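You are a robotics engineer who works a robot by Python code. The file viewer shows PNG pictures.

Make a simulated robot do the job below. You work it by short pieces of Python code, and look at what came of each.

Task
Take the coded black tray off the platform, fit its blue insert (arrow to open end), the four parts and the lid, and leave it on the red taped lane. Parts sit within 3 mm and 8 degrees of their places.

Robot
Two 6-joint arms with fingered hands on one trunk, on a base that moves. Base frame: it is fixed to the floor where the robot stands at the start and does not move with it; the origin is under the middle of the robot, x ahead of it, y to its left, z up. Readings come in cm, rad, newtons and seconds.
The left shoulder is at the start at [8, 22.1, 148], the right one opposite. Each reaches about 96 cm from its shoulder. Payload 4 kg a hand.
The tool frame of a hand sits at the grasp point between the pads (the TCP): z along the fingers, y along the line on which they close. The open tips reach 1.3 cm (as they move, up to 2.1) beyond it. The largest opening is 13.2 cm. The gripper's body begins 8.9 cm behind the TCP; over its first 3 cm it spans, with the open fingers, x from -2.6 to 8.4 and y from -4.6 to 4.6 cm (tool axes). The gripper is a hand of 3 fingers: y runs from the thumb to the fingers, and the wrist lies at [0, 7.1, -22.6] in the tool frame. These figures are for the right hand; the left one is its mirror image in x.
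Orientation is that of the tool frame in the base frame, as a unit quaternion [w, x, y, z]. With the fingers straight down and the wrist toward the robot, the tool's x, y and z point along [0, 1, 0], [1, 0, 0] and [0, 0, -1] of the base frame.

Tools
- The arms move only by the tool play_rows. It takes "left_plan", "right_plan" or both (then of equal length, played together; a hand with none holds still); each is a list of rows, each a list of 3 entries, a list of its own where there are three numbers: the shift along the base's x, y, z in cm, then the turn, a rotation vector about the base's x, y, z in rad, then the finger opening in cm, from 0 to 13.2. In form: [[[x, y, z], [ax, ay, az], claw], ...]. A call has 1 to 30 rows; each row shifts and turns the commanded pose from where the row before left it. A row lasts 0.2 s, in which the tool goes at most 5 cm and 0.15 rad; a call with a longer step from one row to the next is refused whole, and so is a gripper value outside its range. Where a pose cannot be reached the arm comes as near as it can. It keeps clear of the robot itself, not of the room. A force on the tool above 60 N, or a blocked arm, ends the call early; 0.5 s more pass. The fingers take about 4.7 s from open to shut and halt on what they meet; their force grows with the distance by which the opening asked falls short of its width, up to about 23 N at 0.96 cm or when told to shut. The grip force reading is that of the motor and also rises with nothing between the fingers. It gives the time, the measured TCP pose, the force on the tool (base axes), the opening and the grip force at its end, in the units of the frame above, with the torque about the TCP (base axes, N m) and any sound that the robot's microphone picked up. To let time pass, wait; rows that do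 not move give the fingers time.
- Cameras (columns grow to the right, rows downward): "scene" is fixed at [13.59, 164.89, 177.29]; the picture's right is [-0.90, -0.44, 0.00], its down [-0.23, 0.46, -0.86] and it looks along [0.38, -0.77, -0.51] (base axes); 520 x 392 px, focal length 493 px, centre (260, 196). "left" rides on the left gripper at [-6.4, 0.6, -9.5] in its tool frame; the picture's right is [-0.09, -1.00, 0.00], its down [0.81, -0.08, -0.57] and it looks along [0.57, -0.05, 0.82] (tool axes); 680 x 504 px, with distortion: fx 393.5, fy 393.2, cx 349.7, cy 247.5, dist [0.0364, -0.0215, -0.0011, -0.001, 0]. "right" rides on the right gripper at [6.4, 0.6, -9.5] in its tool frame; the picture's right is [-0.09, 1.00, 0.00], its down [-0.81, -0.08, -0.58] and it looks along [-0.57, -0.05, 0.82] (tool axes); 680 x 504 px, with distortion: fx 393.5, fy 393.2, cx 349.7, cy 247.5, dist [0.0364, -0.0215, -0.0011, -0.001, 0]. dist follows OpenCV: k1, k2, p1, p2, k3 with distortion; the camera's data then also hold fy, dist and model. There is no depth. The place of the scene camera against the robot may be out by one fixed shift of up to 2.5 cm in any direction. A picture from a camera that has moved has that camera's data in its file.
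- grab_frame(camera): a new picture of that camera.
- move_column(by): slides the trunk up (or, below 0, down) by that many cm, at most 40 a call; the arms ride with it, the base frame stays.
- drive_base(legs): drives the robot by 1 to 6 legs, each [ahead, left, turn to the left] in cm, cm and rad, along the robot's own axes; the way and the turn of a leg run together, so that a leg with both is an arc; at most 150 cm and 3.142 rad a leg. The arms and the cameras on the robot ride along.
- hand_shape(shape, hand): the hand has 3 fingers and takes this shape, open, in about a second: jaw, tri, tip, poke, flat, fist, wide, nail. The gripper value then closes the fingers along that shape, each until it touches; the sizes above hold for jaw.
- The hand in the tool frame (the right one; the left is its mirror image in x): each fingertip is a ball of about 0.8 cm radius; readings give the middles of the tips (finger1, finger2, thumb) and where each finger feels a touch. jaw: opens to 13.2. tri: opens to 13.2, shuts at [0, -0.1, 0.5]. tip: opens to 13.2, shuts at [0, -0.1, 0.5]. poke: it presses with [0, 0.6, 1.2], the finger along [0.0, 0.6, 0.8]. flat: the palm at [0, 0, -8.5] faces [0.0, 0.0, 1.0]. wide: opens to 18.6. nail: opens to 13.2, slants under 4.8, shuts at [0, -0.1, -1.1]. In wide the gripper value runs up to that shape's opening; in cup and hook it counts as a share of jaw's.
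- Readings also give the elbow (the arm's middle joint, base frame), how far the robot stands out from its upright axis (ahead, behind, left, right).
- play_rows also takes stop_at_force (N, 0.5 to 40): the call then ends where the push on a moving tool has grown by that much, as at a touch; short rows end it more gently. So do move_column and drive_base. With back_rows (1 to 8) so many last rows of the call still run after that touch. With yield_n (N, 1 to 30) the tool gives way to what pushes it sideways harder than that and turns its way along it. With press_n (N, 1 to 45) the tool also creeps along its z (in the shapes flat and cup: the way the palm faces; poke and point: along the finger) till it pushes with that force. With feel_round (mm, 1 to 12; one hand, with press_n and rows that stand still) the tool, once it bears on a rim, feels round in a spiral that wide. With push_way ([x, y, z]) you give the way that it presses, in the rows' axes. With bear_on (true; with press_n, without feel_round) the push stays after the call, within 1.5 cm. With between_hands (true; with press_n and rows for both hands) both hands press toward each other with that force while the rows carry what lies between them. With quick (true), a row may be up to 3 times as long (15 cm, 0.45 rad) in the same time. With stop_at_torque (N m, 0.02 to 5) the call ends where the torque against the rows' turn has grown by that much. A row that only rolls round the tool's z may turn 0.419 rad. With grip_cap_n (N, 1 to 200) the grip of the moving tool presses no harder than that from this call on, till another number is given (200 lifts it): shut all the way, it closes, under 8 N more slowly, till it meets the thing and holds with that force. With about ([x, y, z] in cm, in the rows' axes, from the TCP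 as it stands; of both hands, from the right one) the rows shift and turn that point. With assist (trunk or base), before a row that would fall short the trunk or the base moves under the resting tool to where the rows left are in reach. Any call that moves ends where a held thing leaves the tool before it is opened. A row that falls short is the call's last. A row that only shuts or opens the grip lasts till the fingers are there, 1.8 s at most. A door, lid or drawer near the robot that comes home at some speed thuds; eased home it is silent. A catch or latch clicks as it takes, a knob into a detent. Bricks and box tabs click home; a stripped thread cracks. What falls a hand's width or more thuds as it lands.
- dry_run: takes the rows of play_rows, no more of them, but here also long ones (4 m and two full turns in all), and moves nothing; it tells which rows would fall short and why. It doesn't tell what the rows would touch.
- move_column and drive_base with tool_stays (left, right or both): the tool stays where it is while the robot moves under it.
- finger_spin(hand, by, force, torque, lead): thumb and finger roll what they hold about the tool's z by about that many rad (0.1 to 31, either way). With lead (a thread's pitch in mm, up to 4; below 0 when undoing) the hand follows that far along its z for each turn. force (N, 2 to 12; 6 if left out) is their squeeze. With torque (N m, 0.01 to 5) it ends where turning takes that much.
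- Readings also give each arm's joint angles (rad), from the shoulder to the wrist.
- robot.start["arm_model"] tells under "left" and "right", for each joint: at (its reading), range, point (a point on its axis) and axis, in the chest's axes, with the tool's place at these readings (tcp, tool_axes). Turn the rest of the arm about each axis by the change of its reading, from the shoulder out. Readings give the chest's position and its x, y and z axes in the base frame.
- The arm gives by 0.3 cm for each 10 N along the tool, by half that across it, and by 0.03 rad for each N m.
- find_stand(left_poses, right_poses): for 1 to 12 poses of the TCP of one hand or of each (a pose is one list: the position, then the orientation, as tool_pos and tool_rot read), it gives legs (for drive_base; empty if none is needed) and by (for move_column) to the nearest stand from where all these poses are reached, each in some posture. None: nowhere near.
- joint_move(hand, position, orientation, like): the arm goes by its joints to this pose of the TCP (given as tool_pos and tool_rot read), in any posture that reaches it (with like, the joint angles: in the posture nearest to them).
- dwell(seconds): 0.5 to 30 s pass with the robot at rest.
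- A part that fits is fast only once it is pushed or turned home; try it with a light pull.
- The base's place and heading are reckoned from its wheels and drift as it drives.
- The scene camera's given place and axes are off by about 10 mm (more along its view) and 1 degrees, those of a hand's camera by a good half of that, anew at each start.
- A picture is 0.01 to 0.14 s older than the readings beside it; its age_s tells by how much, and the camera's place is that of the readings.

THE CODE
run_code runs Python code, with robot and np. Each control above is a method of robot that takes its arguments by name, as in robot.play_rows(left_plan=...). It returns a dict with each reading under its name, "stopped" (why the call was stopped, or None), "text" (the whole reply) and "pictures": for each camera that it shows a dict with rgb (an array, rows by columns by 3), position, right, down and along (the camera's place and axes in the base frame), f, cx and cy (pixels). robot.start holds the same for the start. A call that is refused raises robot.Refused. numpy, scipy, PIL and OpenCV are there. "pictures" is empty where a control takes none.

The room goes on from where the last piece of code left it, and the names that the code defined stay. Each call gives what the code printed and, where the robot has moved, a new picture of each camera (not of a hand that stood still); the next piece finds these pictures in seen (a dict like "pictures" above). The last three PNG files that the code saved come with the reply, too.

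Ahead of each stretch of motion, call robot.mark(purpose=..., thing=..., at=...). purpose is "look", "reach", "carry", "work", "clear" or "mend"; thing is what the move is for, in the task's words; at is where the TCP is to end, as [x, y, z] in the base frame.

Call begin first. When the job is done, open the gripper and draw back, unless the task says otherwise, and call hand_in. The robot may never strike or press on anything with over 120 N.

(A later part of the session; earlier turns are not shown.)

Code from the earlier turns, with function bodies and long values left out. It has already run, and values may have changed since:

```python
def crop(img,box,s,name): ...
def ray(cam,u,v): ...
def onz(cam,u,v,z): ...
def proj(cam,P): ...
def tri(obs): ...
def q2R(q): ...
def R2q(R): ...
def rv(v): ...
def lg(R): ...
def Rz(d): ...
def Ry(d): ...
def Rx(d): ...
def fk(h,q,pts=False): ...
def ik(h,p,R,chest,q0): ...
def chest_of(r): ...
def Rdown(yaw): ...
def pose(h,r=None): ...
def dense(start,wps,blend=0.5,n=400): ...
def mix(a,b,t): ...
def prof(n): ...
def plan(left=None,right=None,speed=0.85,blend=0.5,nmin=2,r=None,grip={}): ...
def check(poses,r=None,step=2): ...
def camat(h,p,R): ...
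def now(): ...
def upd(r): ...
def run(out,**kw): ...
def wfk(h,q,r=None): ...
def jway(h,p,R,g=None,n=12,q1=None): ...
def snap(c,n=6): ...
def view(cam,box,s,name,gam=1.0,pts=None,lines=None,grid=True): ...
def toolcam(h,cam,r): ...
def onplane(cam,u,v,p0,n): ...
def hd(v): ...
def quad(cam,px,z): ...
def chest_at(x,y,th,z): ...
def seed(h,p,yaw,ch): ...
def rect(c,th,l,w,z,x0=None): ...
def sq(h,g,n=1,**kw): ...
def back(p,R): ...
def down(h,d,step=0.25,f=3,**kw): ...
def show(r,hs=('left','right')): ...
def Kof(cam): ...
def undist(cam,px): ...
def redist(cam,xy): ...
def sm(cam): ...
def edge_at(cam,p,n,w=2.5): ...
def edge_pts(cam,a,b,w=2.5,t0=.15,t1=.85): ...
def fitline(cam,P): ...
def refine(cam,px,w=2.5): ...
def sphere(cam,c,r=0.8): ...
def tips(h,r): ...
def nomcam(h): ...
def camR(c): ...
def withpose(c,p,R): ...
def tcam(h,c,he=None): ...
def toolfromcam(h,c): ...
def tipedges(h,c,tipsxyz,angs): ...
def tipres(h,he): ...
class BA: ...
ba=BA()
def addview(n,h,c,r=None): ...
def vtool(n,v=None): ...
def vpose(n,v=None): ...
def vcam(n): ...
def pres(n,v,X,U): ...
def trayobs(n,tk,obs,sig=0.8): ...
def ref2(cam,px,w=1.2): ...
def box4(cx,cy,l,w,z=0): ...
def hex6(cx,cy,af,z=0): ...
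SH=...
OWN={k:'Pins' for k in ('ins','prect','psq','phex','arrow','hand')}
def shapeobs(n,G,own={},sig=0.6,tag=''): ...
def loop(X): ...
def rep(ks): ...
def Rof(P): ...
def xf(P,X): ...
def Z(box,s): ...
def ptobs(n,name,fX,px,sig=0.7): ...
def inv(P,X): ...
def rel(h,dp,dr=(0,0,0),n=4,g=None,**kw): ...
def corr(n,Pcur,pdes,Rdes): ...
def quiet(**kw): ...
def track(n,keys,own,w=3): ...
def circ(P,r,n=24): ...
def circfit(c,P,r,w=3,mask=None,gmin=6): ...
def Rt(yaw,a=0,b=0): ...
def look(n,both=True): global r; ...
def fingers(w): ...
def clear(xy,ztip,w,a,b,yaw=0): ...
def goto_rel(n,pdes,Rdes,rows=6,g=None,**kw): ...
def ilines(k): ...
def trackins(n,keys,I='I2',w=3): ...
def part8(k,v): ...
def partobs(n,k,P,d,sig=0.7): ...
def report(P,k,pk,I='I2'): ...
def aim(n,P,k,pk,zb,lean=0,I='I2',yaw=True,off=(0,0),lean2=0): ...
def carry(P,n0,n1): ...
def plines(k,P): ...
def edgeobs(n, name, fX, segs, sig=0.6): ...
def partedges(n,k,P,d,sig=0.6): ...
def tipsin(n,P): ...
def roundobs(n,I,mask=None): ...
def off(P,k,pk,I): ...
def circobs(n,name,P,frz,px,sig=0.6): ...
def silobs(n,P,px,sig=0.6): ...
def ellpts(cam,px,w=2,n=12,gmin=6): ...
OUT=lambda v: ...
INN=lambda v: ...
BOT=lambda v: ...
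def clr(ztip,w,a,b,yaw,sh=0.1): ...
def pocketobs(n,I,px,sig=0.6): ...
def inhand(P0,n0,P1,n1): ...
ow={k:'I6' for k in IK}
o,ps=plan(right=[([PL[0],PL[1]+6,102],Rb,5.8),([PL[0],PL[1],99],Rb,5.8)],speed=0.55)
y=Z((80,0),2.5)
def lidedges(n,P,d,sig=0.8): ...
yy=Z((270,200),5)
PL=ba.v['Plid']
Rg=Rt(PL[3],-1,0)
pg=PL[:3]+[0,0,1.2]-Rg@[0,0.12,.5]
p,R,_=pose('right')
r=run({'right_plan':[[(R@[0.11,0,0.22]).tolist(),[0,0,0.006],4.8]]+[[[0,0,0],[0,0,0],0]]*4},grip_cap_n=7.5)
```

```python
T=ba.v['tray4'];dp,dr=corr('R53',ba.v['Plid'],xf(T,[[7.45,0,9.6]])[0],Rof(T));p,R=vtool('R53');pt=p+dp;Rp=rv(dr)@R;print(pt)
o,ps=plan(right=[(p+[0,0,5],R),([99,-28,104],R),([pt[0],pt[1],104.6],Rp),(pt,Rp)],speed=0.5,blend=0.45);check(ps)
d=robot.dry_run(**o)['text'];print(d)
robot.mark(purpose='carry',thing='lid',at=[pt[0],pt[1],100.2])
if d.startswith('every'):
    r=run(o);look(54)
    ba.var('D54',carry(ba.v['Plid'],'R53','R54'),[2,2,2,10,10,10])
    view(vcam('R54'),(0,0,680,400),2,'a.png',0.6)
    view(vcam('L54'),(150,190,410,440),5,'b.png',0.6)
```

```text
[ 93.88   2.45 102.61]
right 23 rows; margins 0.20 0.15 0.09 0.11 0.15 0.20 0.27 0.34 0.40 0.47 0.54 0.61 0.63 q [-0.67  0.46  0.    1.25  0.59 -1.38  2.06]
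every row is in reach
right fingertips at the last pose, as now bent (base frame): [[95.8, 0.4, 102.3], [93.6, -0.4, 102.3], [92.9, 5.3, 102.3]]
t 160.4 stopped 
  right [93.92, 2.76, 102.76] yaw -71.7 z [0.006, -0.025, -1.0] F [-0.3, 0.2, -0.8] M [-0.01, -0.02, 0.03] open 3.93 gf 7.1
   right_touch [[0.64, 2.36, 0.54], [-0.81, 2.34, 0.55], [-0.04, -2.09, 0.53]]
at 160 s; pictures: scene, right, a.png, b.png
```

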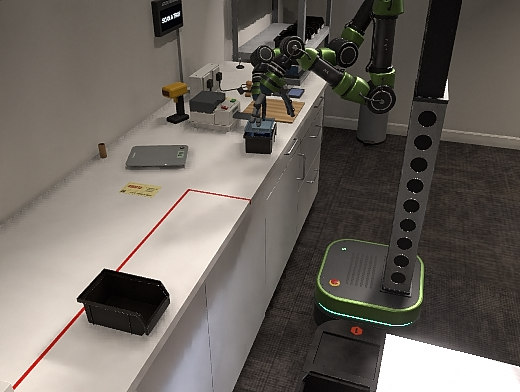

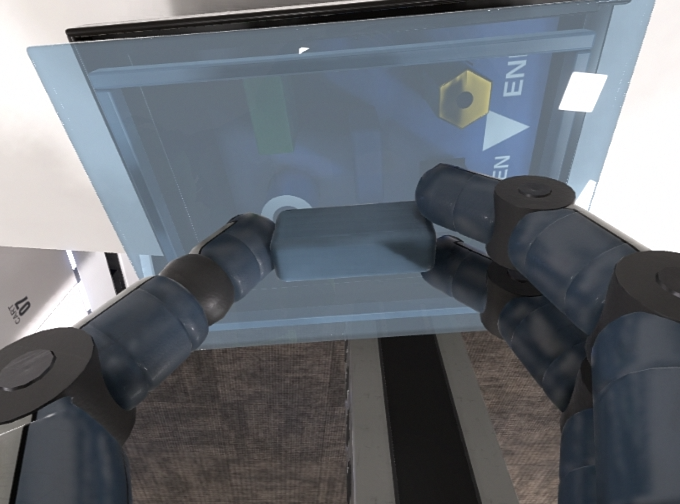

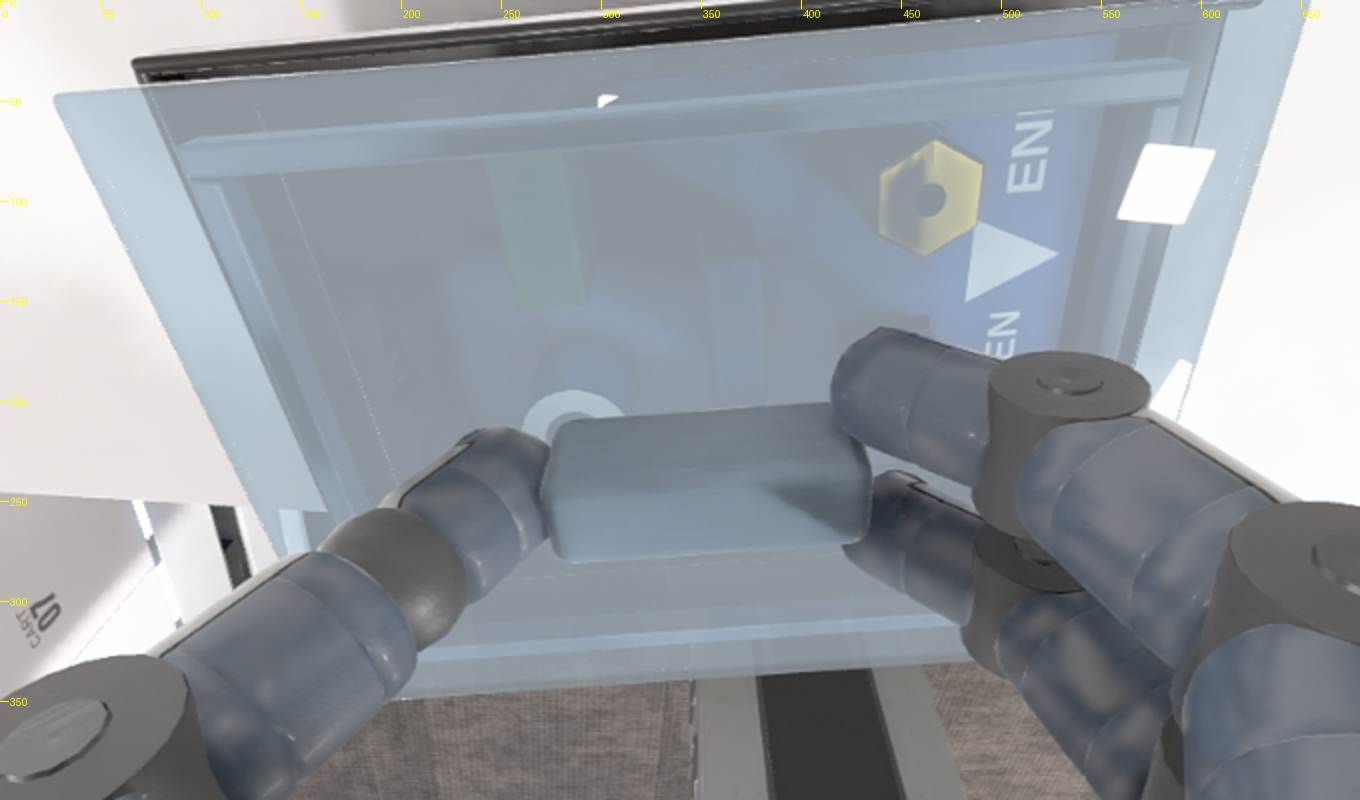

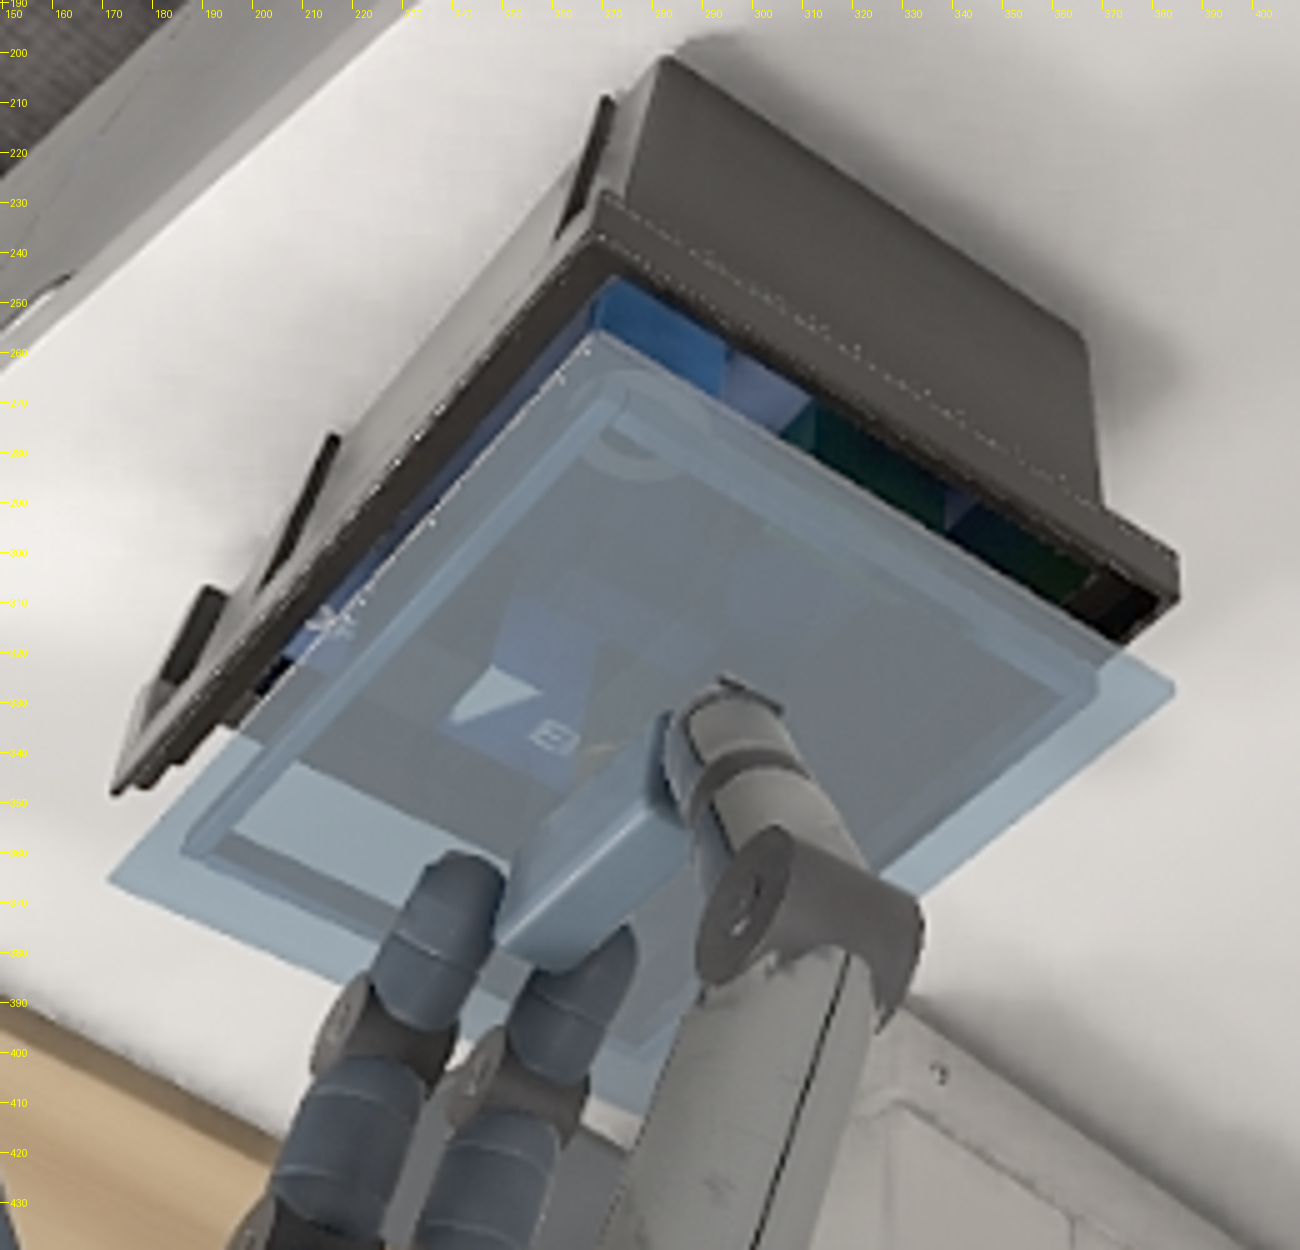

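```python
z=Z((150,190),5);y=Z((0,0),2)
def lidfit(n,P): 
    v=ba.v;print('lid in tray',inv(v['tray4'],v[P][:3]),'yaw %.2f'%(v[P][3]-v['tray4'][3]),v[P][4:]);print(inv(v['tray4'],xf(v[P],SH['lid'](v))).round(2).tolist())
o2={**ow,'lid':'D54','skirt':'D54'}
shapeobs('L54',{'lid':[z(1178,691),None,z(106,880),z(597,335)],'arrow':[z(543,692),z(449,727),z(492,665)][:2]+[None]},o2)
lidedges('L54','D54',{('lid',1):[z(340,984),z(610,1104)],('lid',0):[z(930,888)]})
trayobs('L54','tray4',[('rimF',-1,z(109,795)),('rimB',-1,z(593,231)),('rimB',1,z(1181,598)),('bot',-1,z(661,54)),('bot',1,z(1083,333))])
shapeobs('R54',{'lid':[y(52,96),None,None,None],'skirt':[y(176,149),y(1189,66),None,None],'arrow':[None,y(1060,254),y(964,302)]},o2)
ptobs('R54','hole',lambda v:[v['Hs3'][:3]],[y(929,199)],0.6)
lidedges('R54','D54',{('lid',1):[y(1305,10),y(1200,360)],('lid',2):[y(420,699),y(950,663)],('lid',3):[y(245,485)],('skirt',2):[y(430,660),y(950,626)]})
trayobs('R54','tray4',[('rimB',1,y(129,62))])
quiet();lidfit(54,'D54')
T=ba.v['tray4'];dp,dr=corr('R54',ba.v['D54'],xf(T,[[7.5,0,8.25]])[0],Rof(T));print(dp,np.degrees(dr))
```

```text
{'L54': 0.56, 'L54lide': 0.2, 'L54tray4': 0.42, 'R54': 0.61, 'R54hole': 0.48, 'R54lide': 0.99, 'R54tray4': 0.09}
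lid in tray [7.28 0.11 9.81] yaw -0.36 [-0.22 -0.42]
[[0.13, 5.41, 9.74], [14.5, 5.32, 9.84], [14.43, -5.18, 9.88], [0.07, -5.09, 9.78]]
[-0.04 -0.25 -1.56] [ 0.46 -0.08  0.36]
at 160 s; pictures: none, as the robot has not moved
```

```python
r=rel('right',dp-0.08*np.array([.82,-.57,0]),dr,5);look(55)
ba.var('D55',carry(ba.v['D54'],'R54','R55'),[2,2,2,10,10,10])
view(vcam('R55'),(0,0,680,400),2,'a.png',0.6)
view(vcam('L55'),(150,190,410,440),5,'b.png',0.6)
```

```text
t 162.7 stopped 
  right [93.68, 2.29, 101.27] yaw -71.2 z [0.009, -0.015, -1.0] F [-0.4, 0.3, 0.0] M [-0.02, 0.0, -0.01] open 3.93 gf 7.4
   right_touch [[0.64, 2.42, 0.54], [-0.8, 2.39, 0.48], [-0.03, -2.09, 0.49]]
at 163 s; pictures: scene, right, a.png, b.png
```

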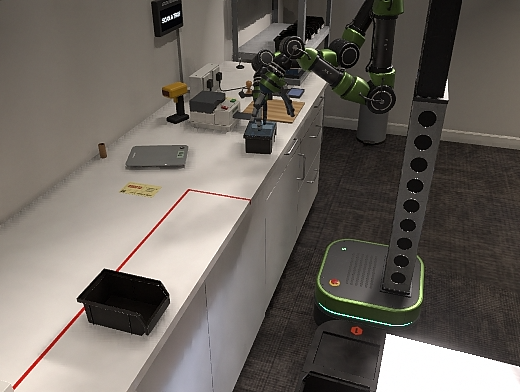

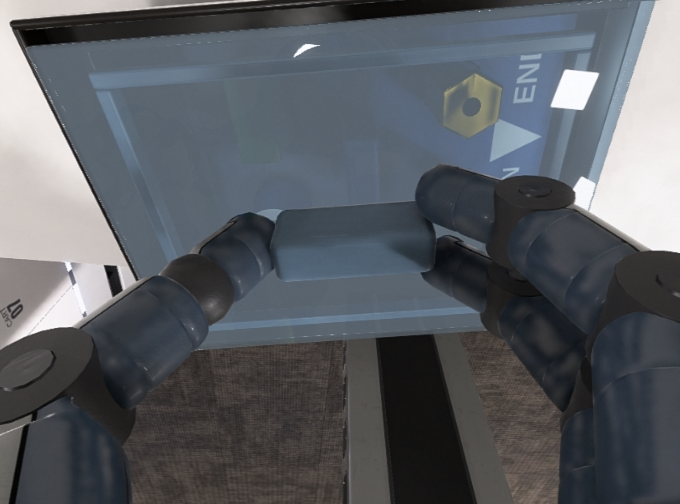

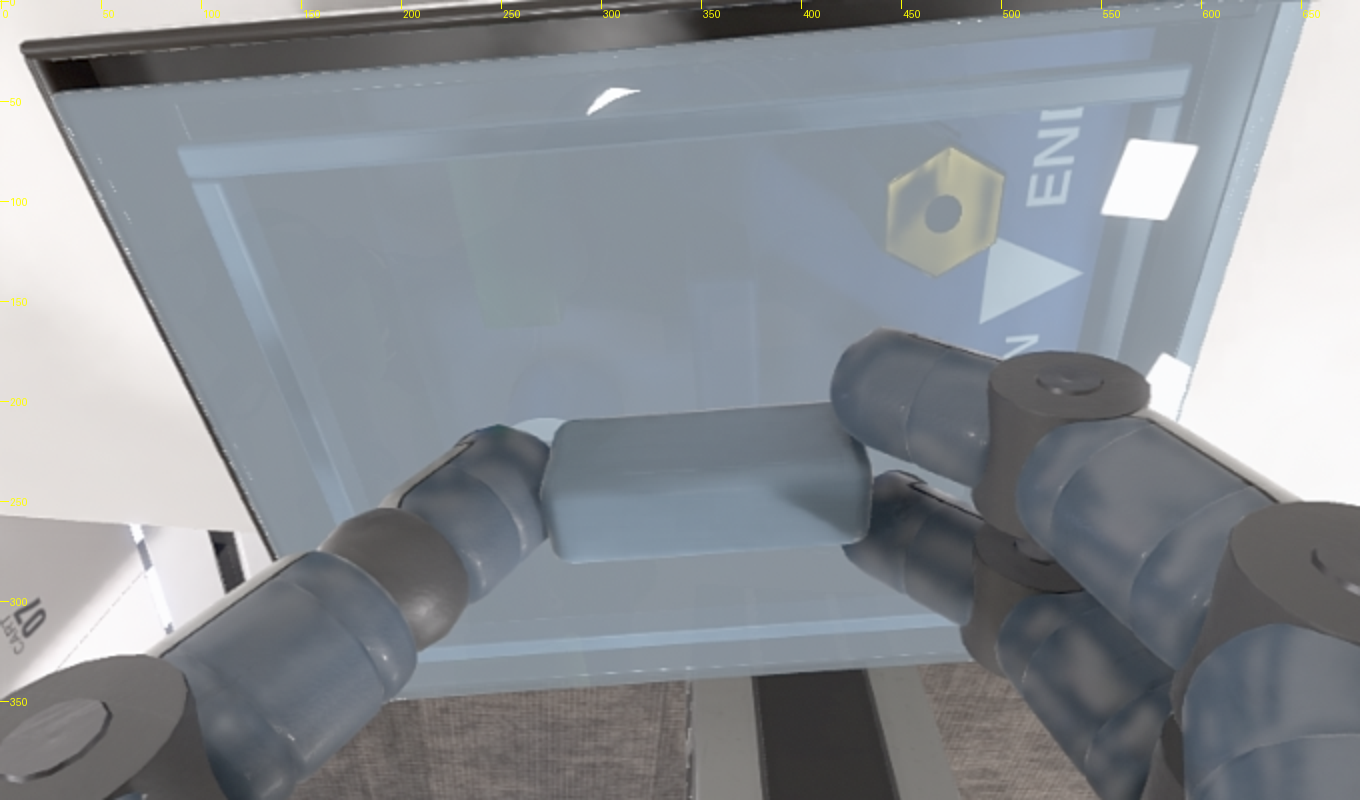

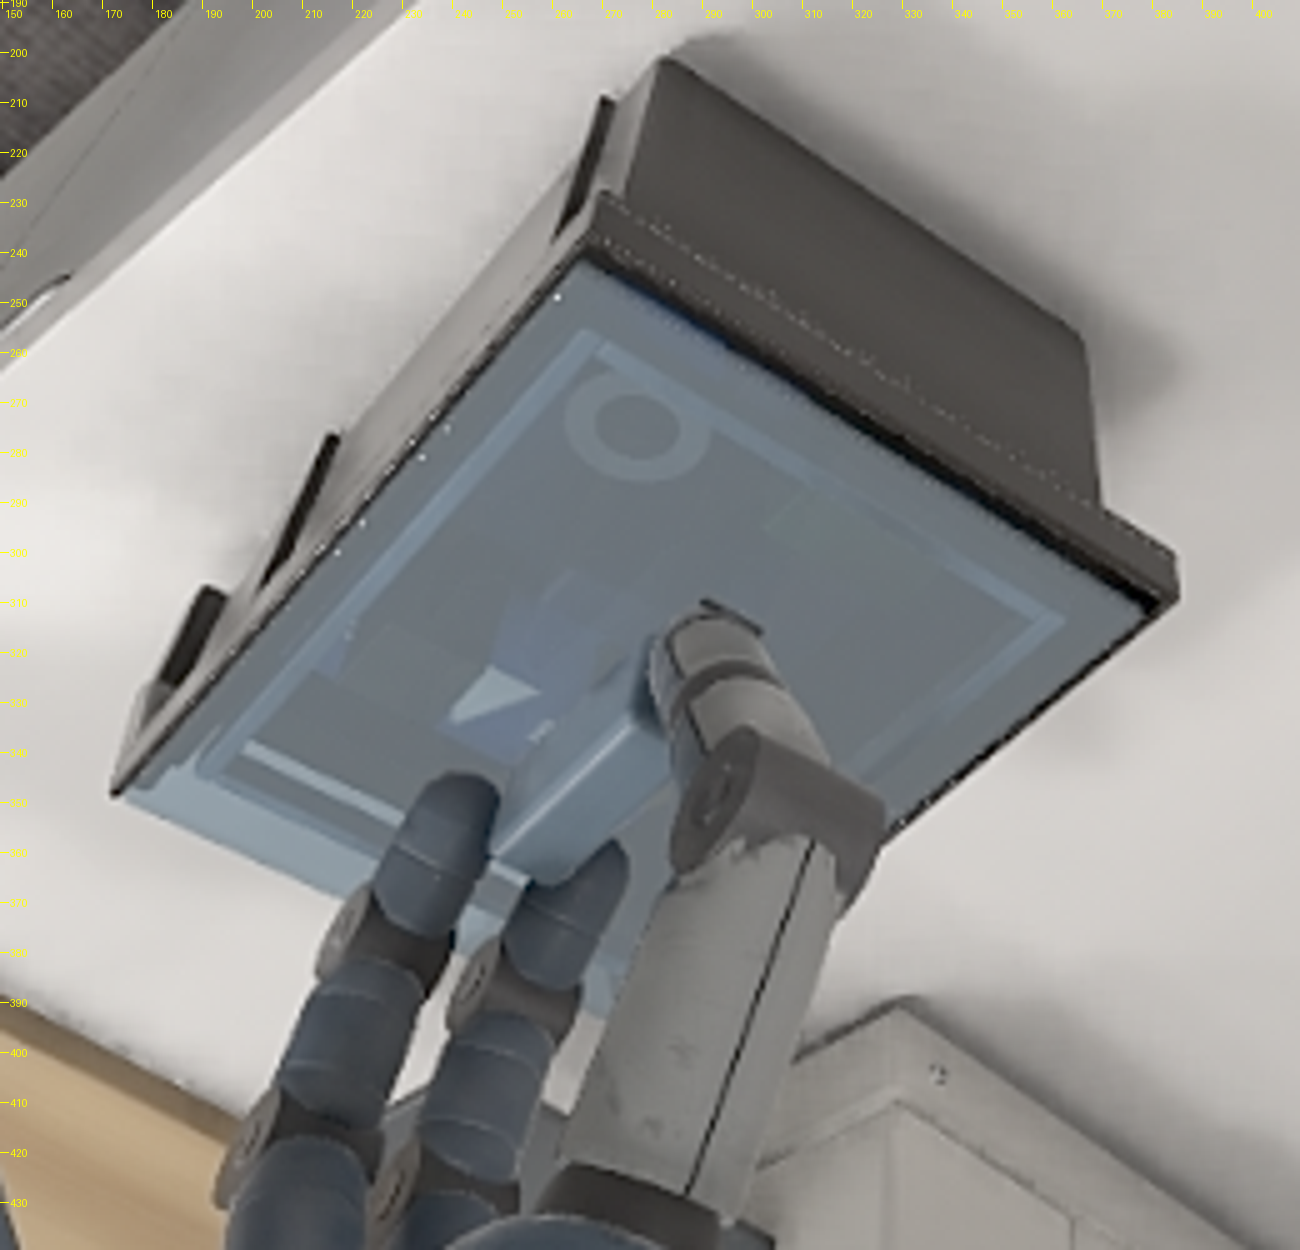

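```python
o2={**ow,'lid':'D55','skirt':'D55'}
shapeobs('L55',{'lid':[z(1148,616),None,z(119,795),z(580,260)],'arrow':[z(543,692),z(449,727),None]},o2)
lidedges('L55','D55',{('lid',1):[z(335,897),z(595,1017)],('lid',0):[z(890,828)]})
trayobs('L55','tray4',[('rimF',-1,z(109,795)),('rimB',-1,z(593,231)),('rimB',1,z(1181,598)),('bot',-1,z(661,54)),('bot',1,z(1083,333))])
shapeobs('R55',{'lid':[y(53,95),None,None,None],'skirt':[y(176,149),y(1191,66),None,None],'arrow':[None,y(1084,273),y(979,324)]},o2)
ptobs('R55','hole',lambda v:[v['Hs3'][:3]],[y(943,214)],0.6)
lidedges('R55','D55',{('lid',1):[y(1305,10),y(1200,360)],('lid',2):[y(420,699),y(950,663)],('lid',3):[y(245,485)],('skirt',2):[y(430,660),y(950,626)]})
trayobs('R55','tray4',[('rimB',1,y(17,44))])
quiet();lidfit(55,'D55')
T=ba.v['tray4'];dp,dr=corr('R55',ba.v['D55'],xf(T,[[7.48,0,8.1]])[0],Rof(T));print(dp,np.degrees(dr))
```

```text
{'L55': 0.88, 'L55lide': 0.33, 'L55tray4': 0.43, 'R55': 0.53, 'R55hole': 0.28, 'R55lide': 0.98, 'R55tray4': 0.42}
lid in tray [ 7.58 -0.2   8.12] yaw 0.12 [0.2  0.13]
[[0.38, 5.04, 8.16], [14.75, 5.07, 8.13], [14.77, -5.44, 8.09], [0.4, -5.47, 8.12]]
[ 0.17  0.16 -0.02] [-0.18  0.15 -0.12]
at 163 s; pictures: none, as the robot has not moved
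```

```python
r=run({'right_plan':[[[0.075,0.07,0],[0,0,0],0]]*2+[[[0,0,0],[0,0,0],0]]+[[[0,0,-0.15],[0,0,0],0]]*3},stop_at_force=2);look(56)
ba.var('D56',carry(ba.v['D55'],'R55','R56'),[2,2,2,10,10,10])
view(vcam('R56'),(0,0,680,400),2,'a.png',0.6)
view(vcam('L56'),(150,190,410,440),5,'b.png',0.6)
```

```text
t 164.2 stopped 
  right [93.84, 2.45, 100.71] yaw -71.2 z [0.009, -0.015, -1.0] F [0.4, 0.3, -0.9] M [-0.03, 0.0, -0.01] open 3.93 gf 6.8
   right_touch [[0.65, 2.37, 0.5], [-0.75, 2.35, 0.46], [0.0, -2.12, 0.52]]
at 164 s; pictures: scene, right, a.png, b.png
```

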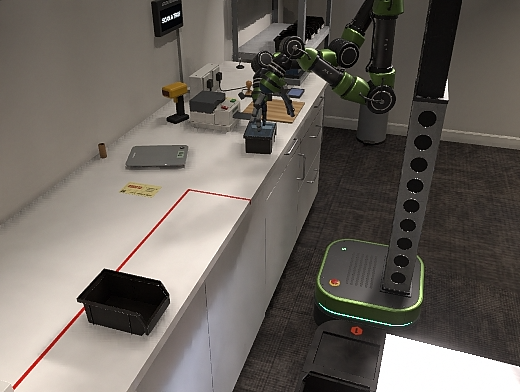

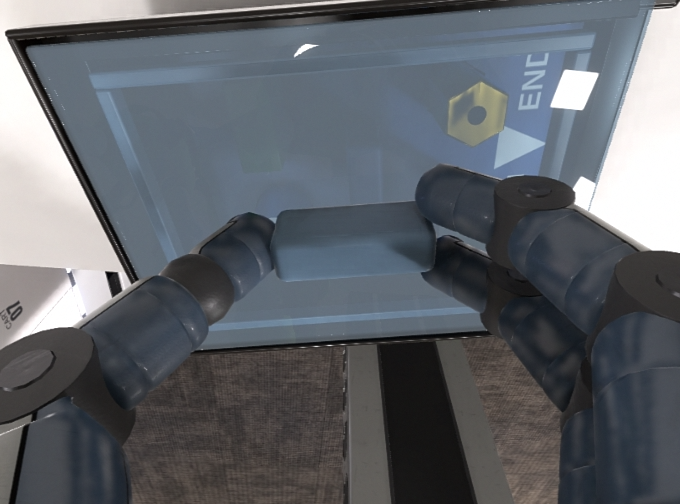

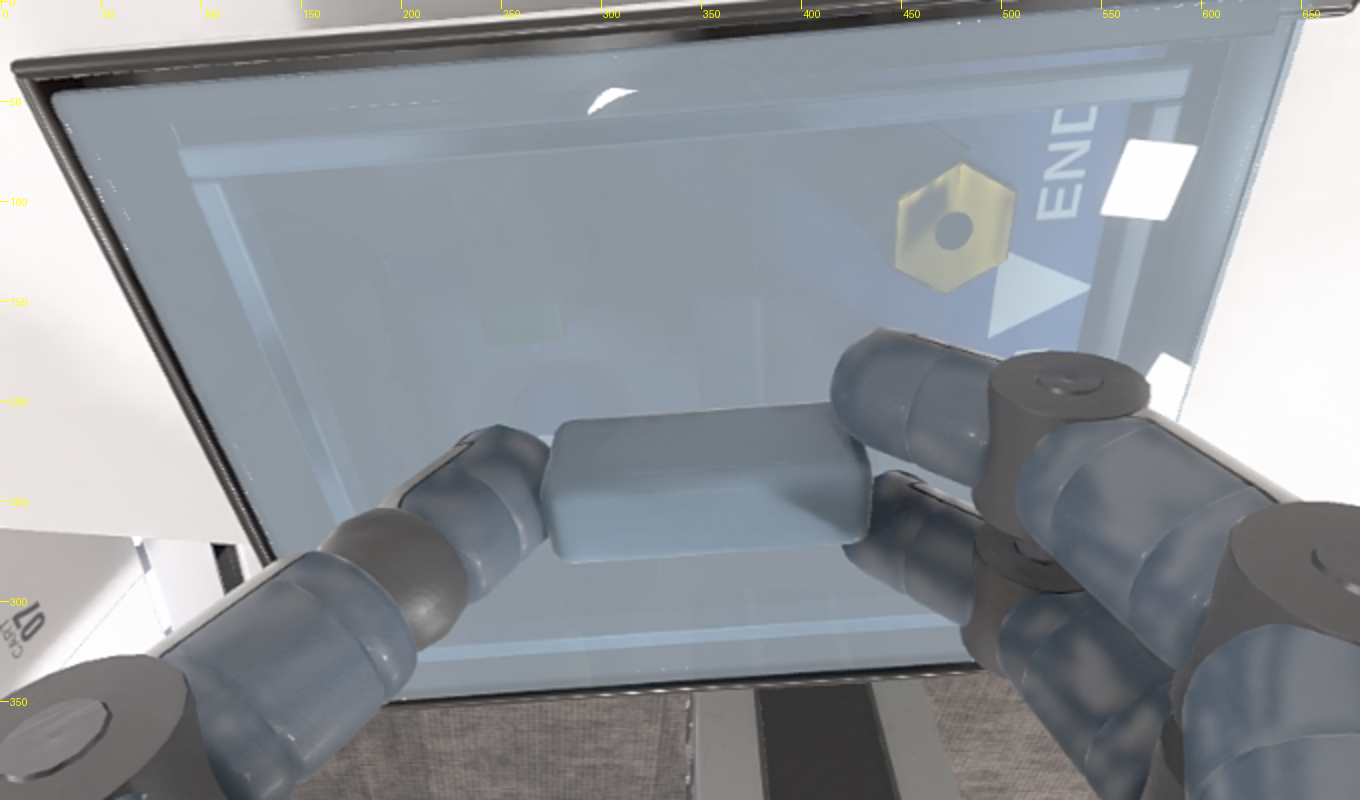

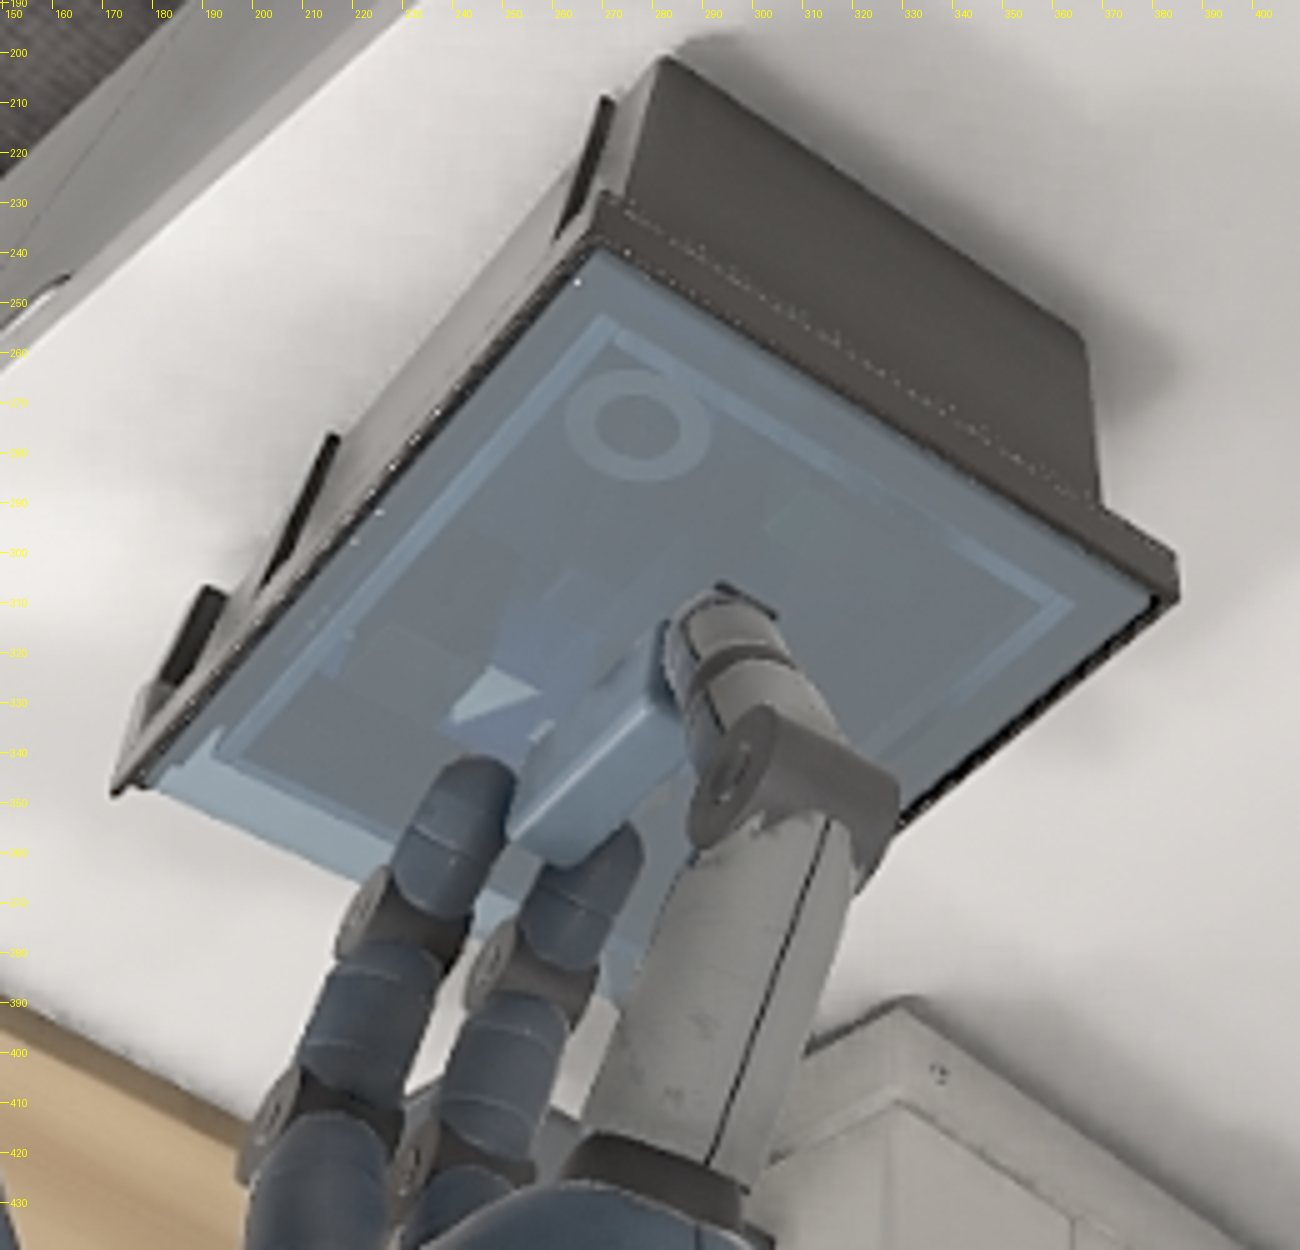

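```python
r=down('right',0.9,0.1,3);look(57)
print(r['text'][:300])
ba.var('D57',carry(ba.v['D55'],'R55','R57'),[2,2,2,10,10,10]);lidfit(57,'D57')
robot.mark(purpose='work',thing='lid',at=r['right_tool_pos'])
r=upd(robot.play_rows(right_plan=[[[0,0,0],[0,0,0],0]]*6,press_n=15));show(r,['right']);look(58)
print([l for l in r['text'].split('\n') if 'sound' in l or 'press' in l or 'click' in l])
ba.var('D58',ba.v['D57'],[2,2,2,10,10,10])
view(vcam('R58'),(0,0,680,400),2,'a.png',0.6)
view(vcam('L58'),(150,190,410,440),5,'b.png',0.6)
view(vcam('L57'),(150,190,410,440),5,'c.png',0.6)
```

```text
t 166.6 stopped stopped in row 9 (right hand): the force on the tool changed by as much as was asked; the commanded pose now l
  right [94.01, 2.51, 100.1] yaw -71.2 z [0.011, -0.016, -1.0] F [-0.3, 0.4, -0.3] M [-0.04, 0.02, 0.01] open 3.94 gf 7.2
   right_touch [[0.59, 2.47, 0.51], [-0.79, 2.46, 0.56], [0.0, -2.08, 0.37]]
time_s: 166.6
left_tool_pos: [81.89, 17.41, 112.05]
left_tool_rot: [0.004, 0.945, -0.326, 0.0]
left_force: [0.3, 0.5, 0.8]
left_moment: [-0.03, 0.0, -0.01]
left_opening: 13.16
left_grasp_force: 0.0
left_shape: jaw
left_fingertips: [[-1.2, 7.33, 0.47], [1.18, 7.32, 0.46], [-0.04, -7.57, 0.49]]
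left_j
lid in tray [7.53 0.13 7.1 ] yaw 0.15 [0.21 0.05]
[[0.33, 5.36, 7.12], [14.7, 5.4, 7.11], [14.73, -5.11, 7.07], [0.36, -5.15, 7.08]]
t 167.9 stopped 
  right [94.0, 2.68, 99.98] yaw -71.2 z [0.011, -0.008, -1.0] F [-1.6, -1.0, 14.2] M [0.04, 0.11, 0.05] open 3.96 gf 7.3
   left_mean force [-0.24, -0.27, 0.1]
   right_mean force [-0.45, -1.05, 12.34]
   right_touch [[0.57, 2.44, 0.54], [-0.94, 2.44, 0.74], [-0.13, -2.52, 0.89]]
[]
at 168 s; pictures: scene, right, a.png, b.png, c.png
```

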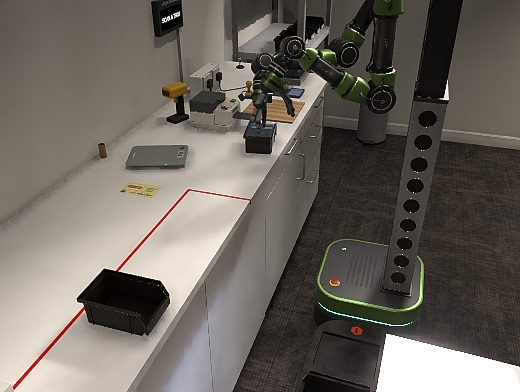

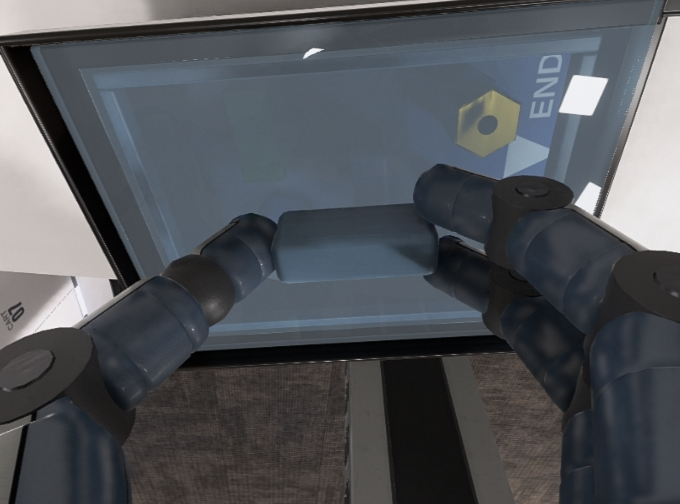

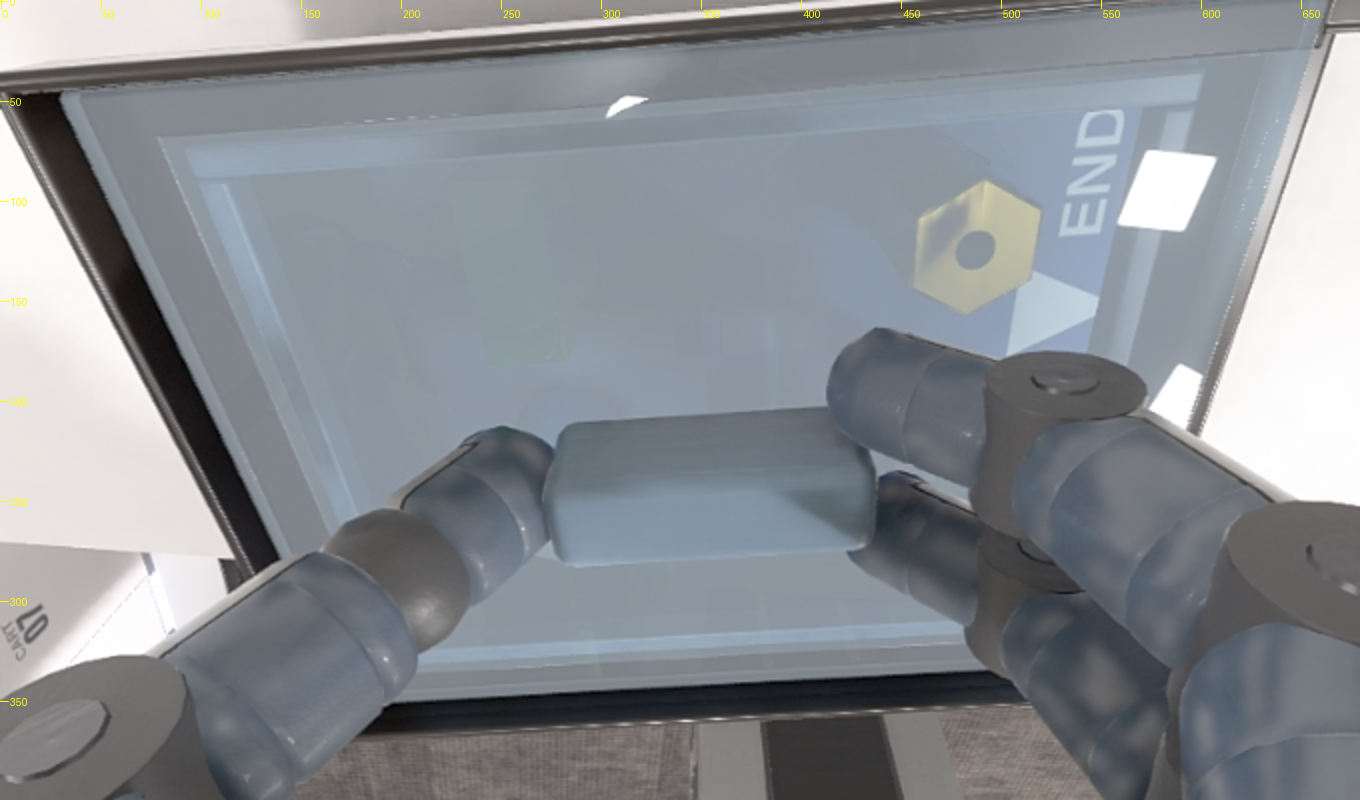

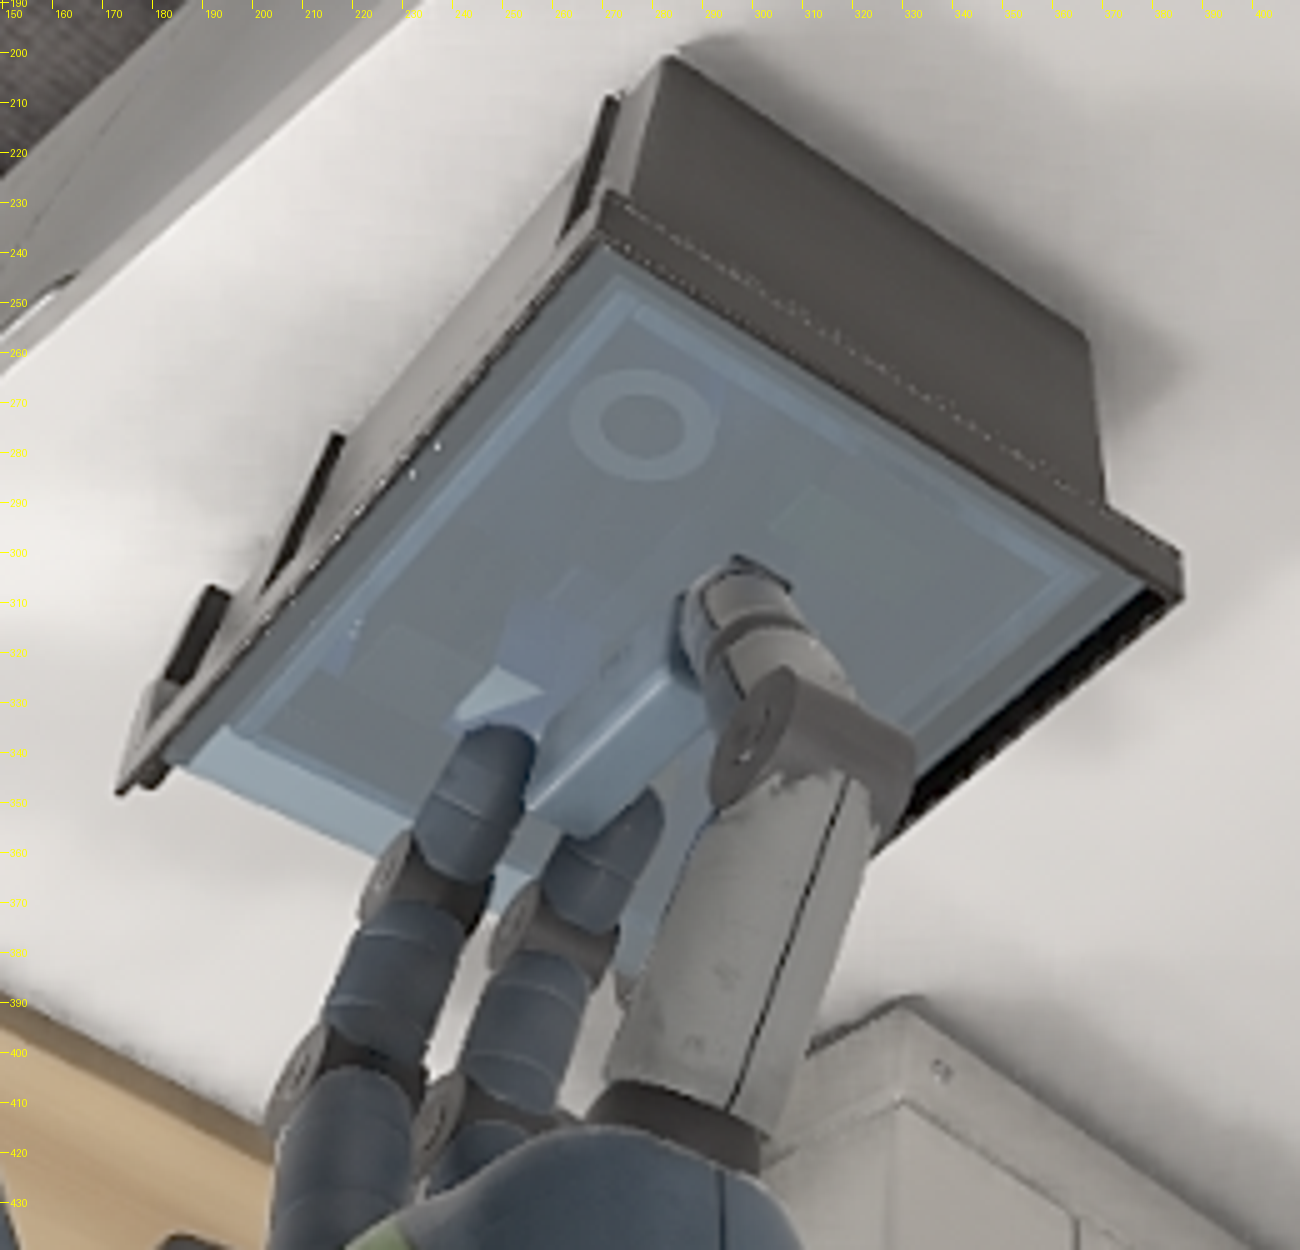

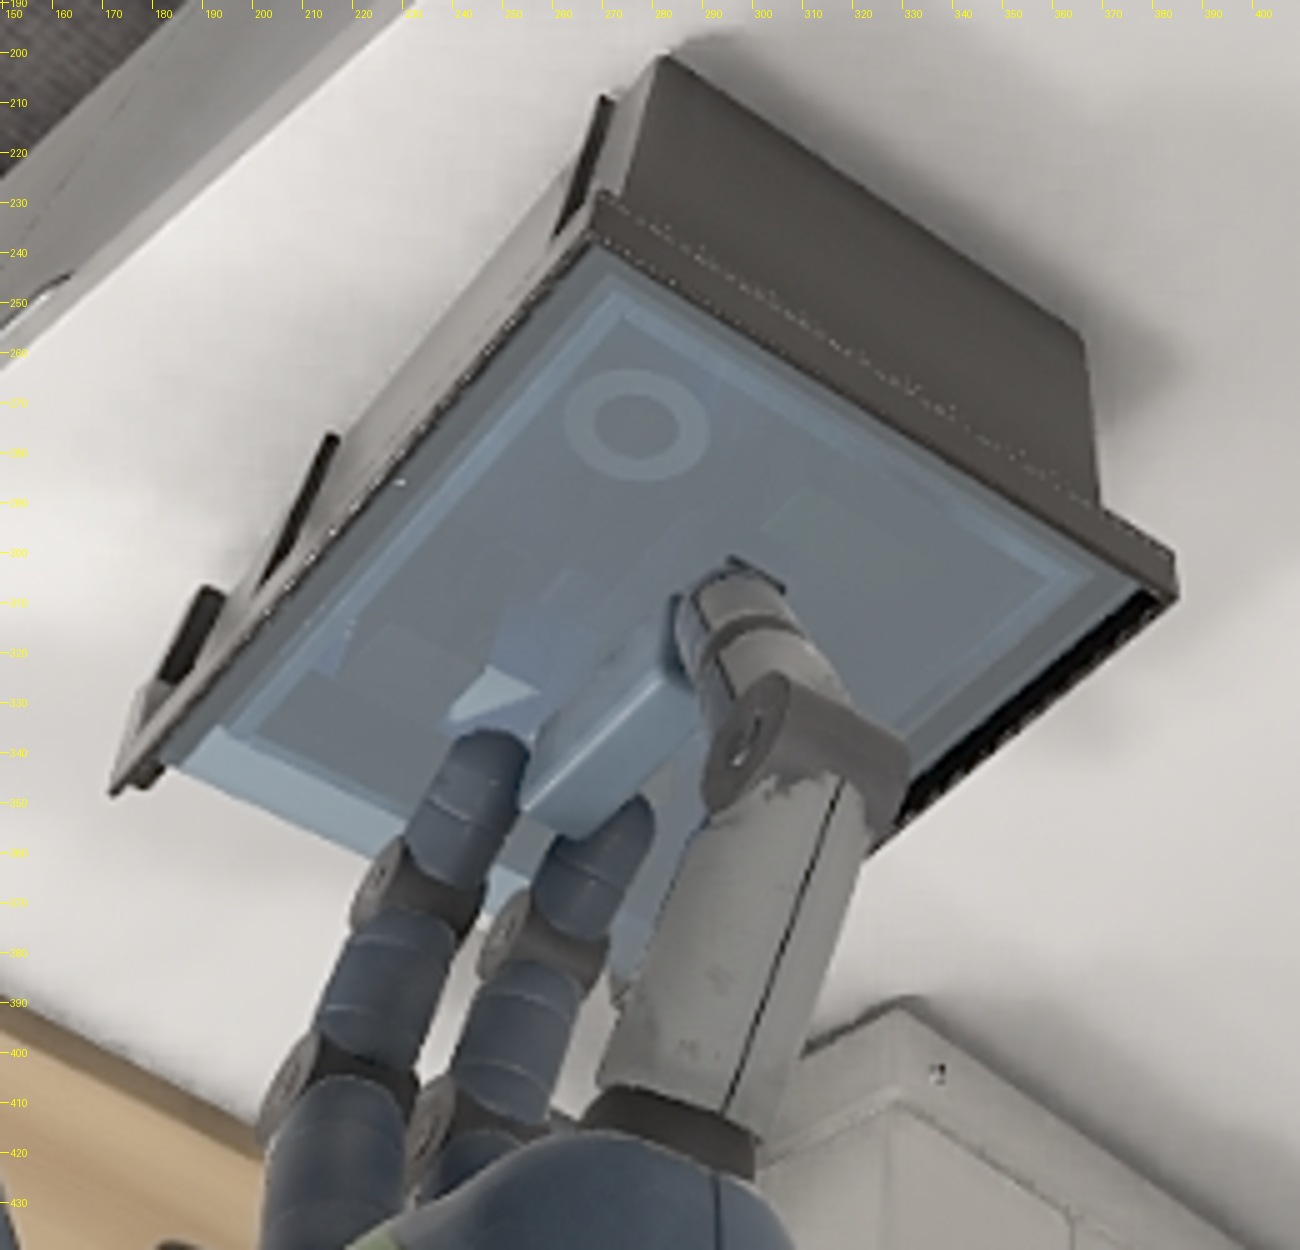

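```python
import inspect
robot.mark(purpose="work",thing="lid",at=[94.0,2.68,100.2])
c0=snap('left')
r=upd(robot.play_rows(right_plan=[[[0,0,0.22],[0,0,0],0]]*3+[[[0,0,0],[0,0,0],0]]*4))
print(r['text'])
c1=snap('left')
u=proj(c1,np.array([[94.0,2.6,98.7]]))[0];print(u)
box=(int(u[0]-190),int(u[1]-140),int(u[0]+190),int(u[1]+190))
view(c0,box,2.5,'a.png',0.6);view(c1,box,2.5,'b.png',0.6)
```

```text
time_s: 169.4
left_tool_pos: [81.98, 17.32, 112.07]
left_tool_rot: [0.004, 0.945, -0.326, 0.0]
left_force: [1.1, 0.0, -0.2]
left_mean force: [-0.12, 0.09, 0.16]
left_moment: [0.04, 0.0, -0.02]
left_opening: 13.16
left_grasp_force: 0.1
left_shape: jaw
left_fingertips: [[-1.2, 7.33, 0.47], [1.18, 7.32, 0.46], [-0.04, -7.57, 0.49]]
left_joint angles: [0.29, -0.171, 0.0, 2.347, -0.288, -1.538, -2.761]
left_elbow: [49.84, -1.05, 118.46]
right_tool_pos: [93.94, 2.6, 100.12]
right_tool_rot: [0.005, 0.987, 0.163, 0.004]
right_force: [1.3, -0.2, 3.9]
right_mean force: [0.98, -0.82, 2.66]
right_moment: [-0.01, 0.01, -0.04]
right_opening: 3.83
right_grasp_force: 8.1
right_shape: tri
right_fingertips: [[1.2, 2.54, 0.55], [-1.27, 2.86, 0.46], [0.04, -2.66, 0.44]]
right_touch: [[0.58, 2.44, 0.48], [-0.8, 2.27, 0.46], [-0.13, -2.2, 0.58]]
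right_joint angles: [-0.672, 0.445, 0.0, 1.21, 0.609, -1.326, 2.014]
right_elbow: [72.36, -29.42, 123.95]
right joints allow a turn about the tool's z of: [0.873, -1.571]
trunk travel left (down, up): [-81.3, 2.7]
robot x, y, heading: [47.94, -23.05, 0.152]
stands out: [58.3, 29.0, 41.6, 32.0]
chest position: [48.1, -22.94, 155.93]
chest axes: [[0.9882, 0.153, -0.0019], [-0.153, 0.9882, -0.0008], [0.0017, 0.0011, 1.0]]
[278.18 329.58]
at 169 s; pictures: scene, a.png, b.png
```

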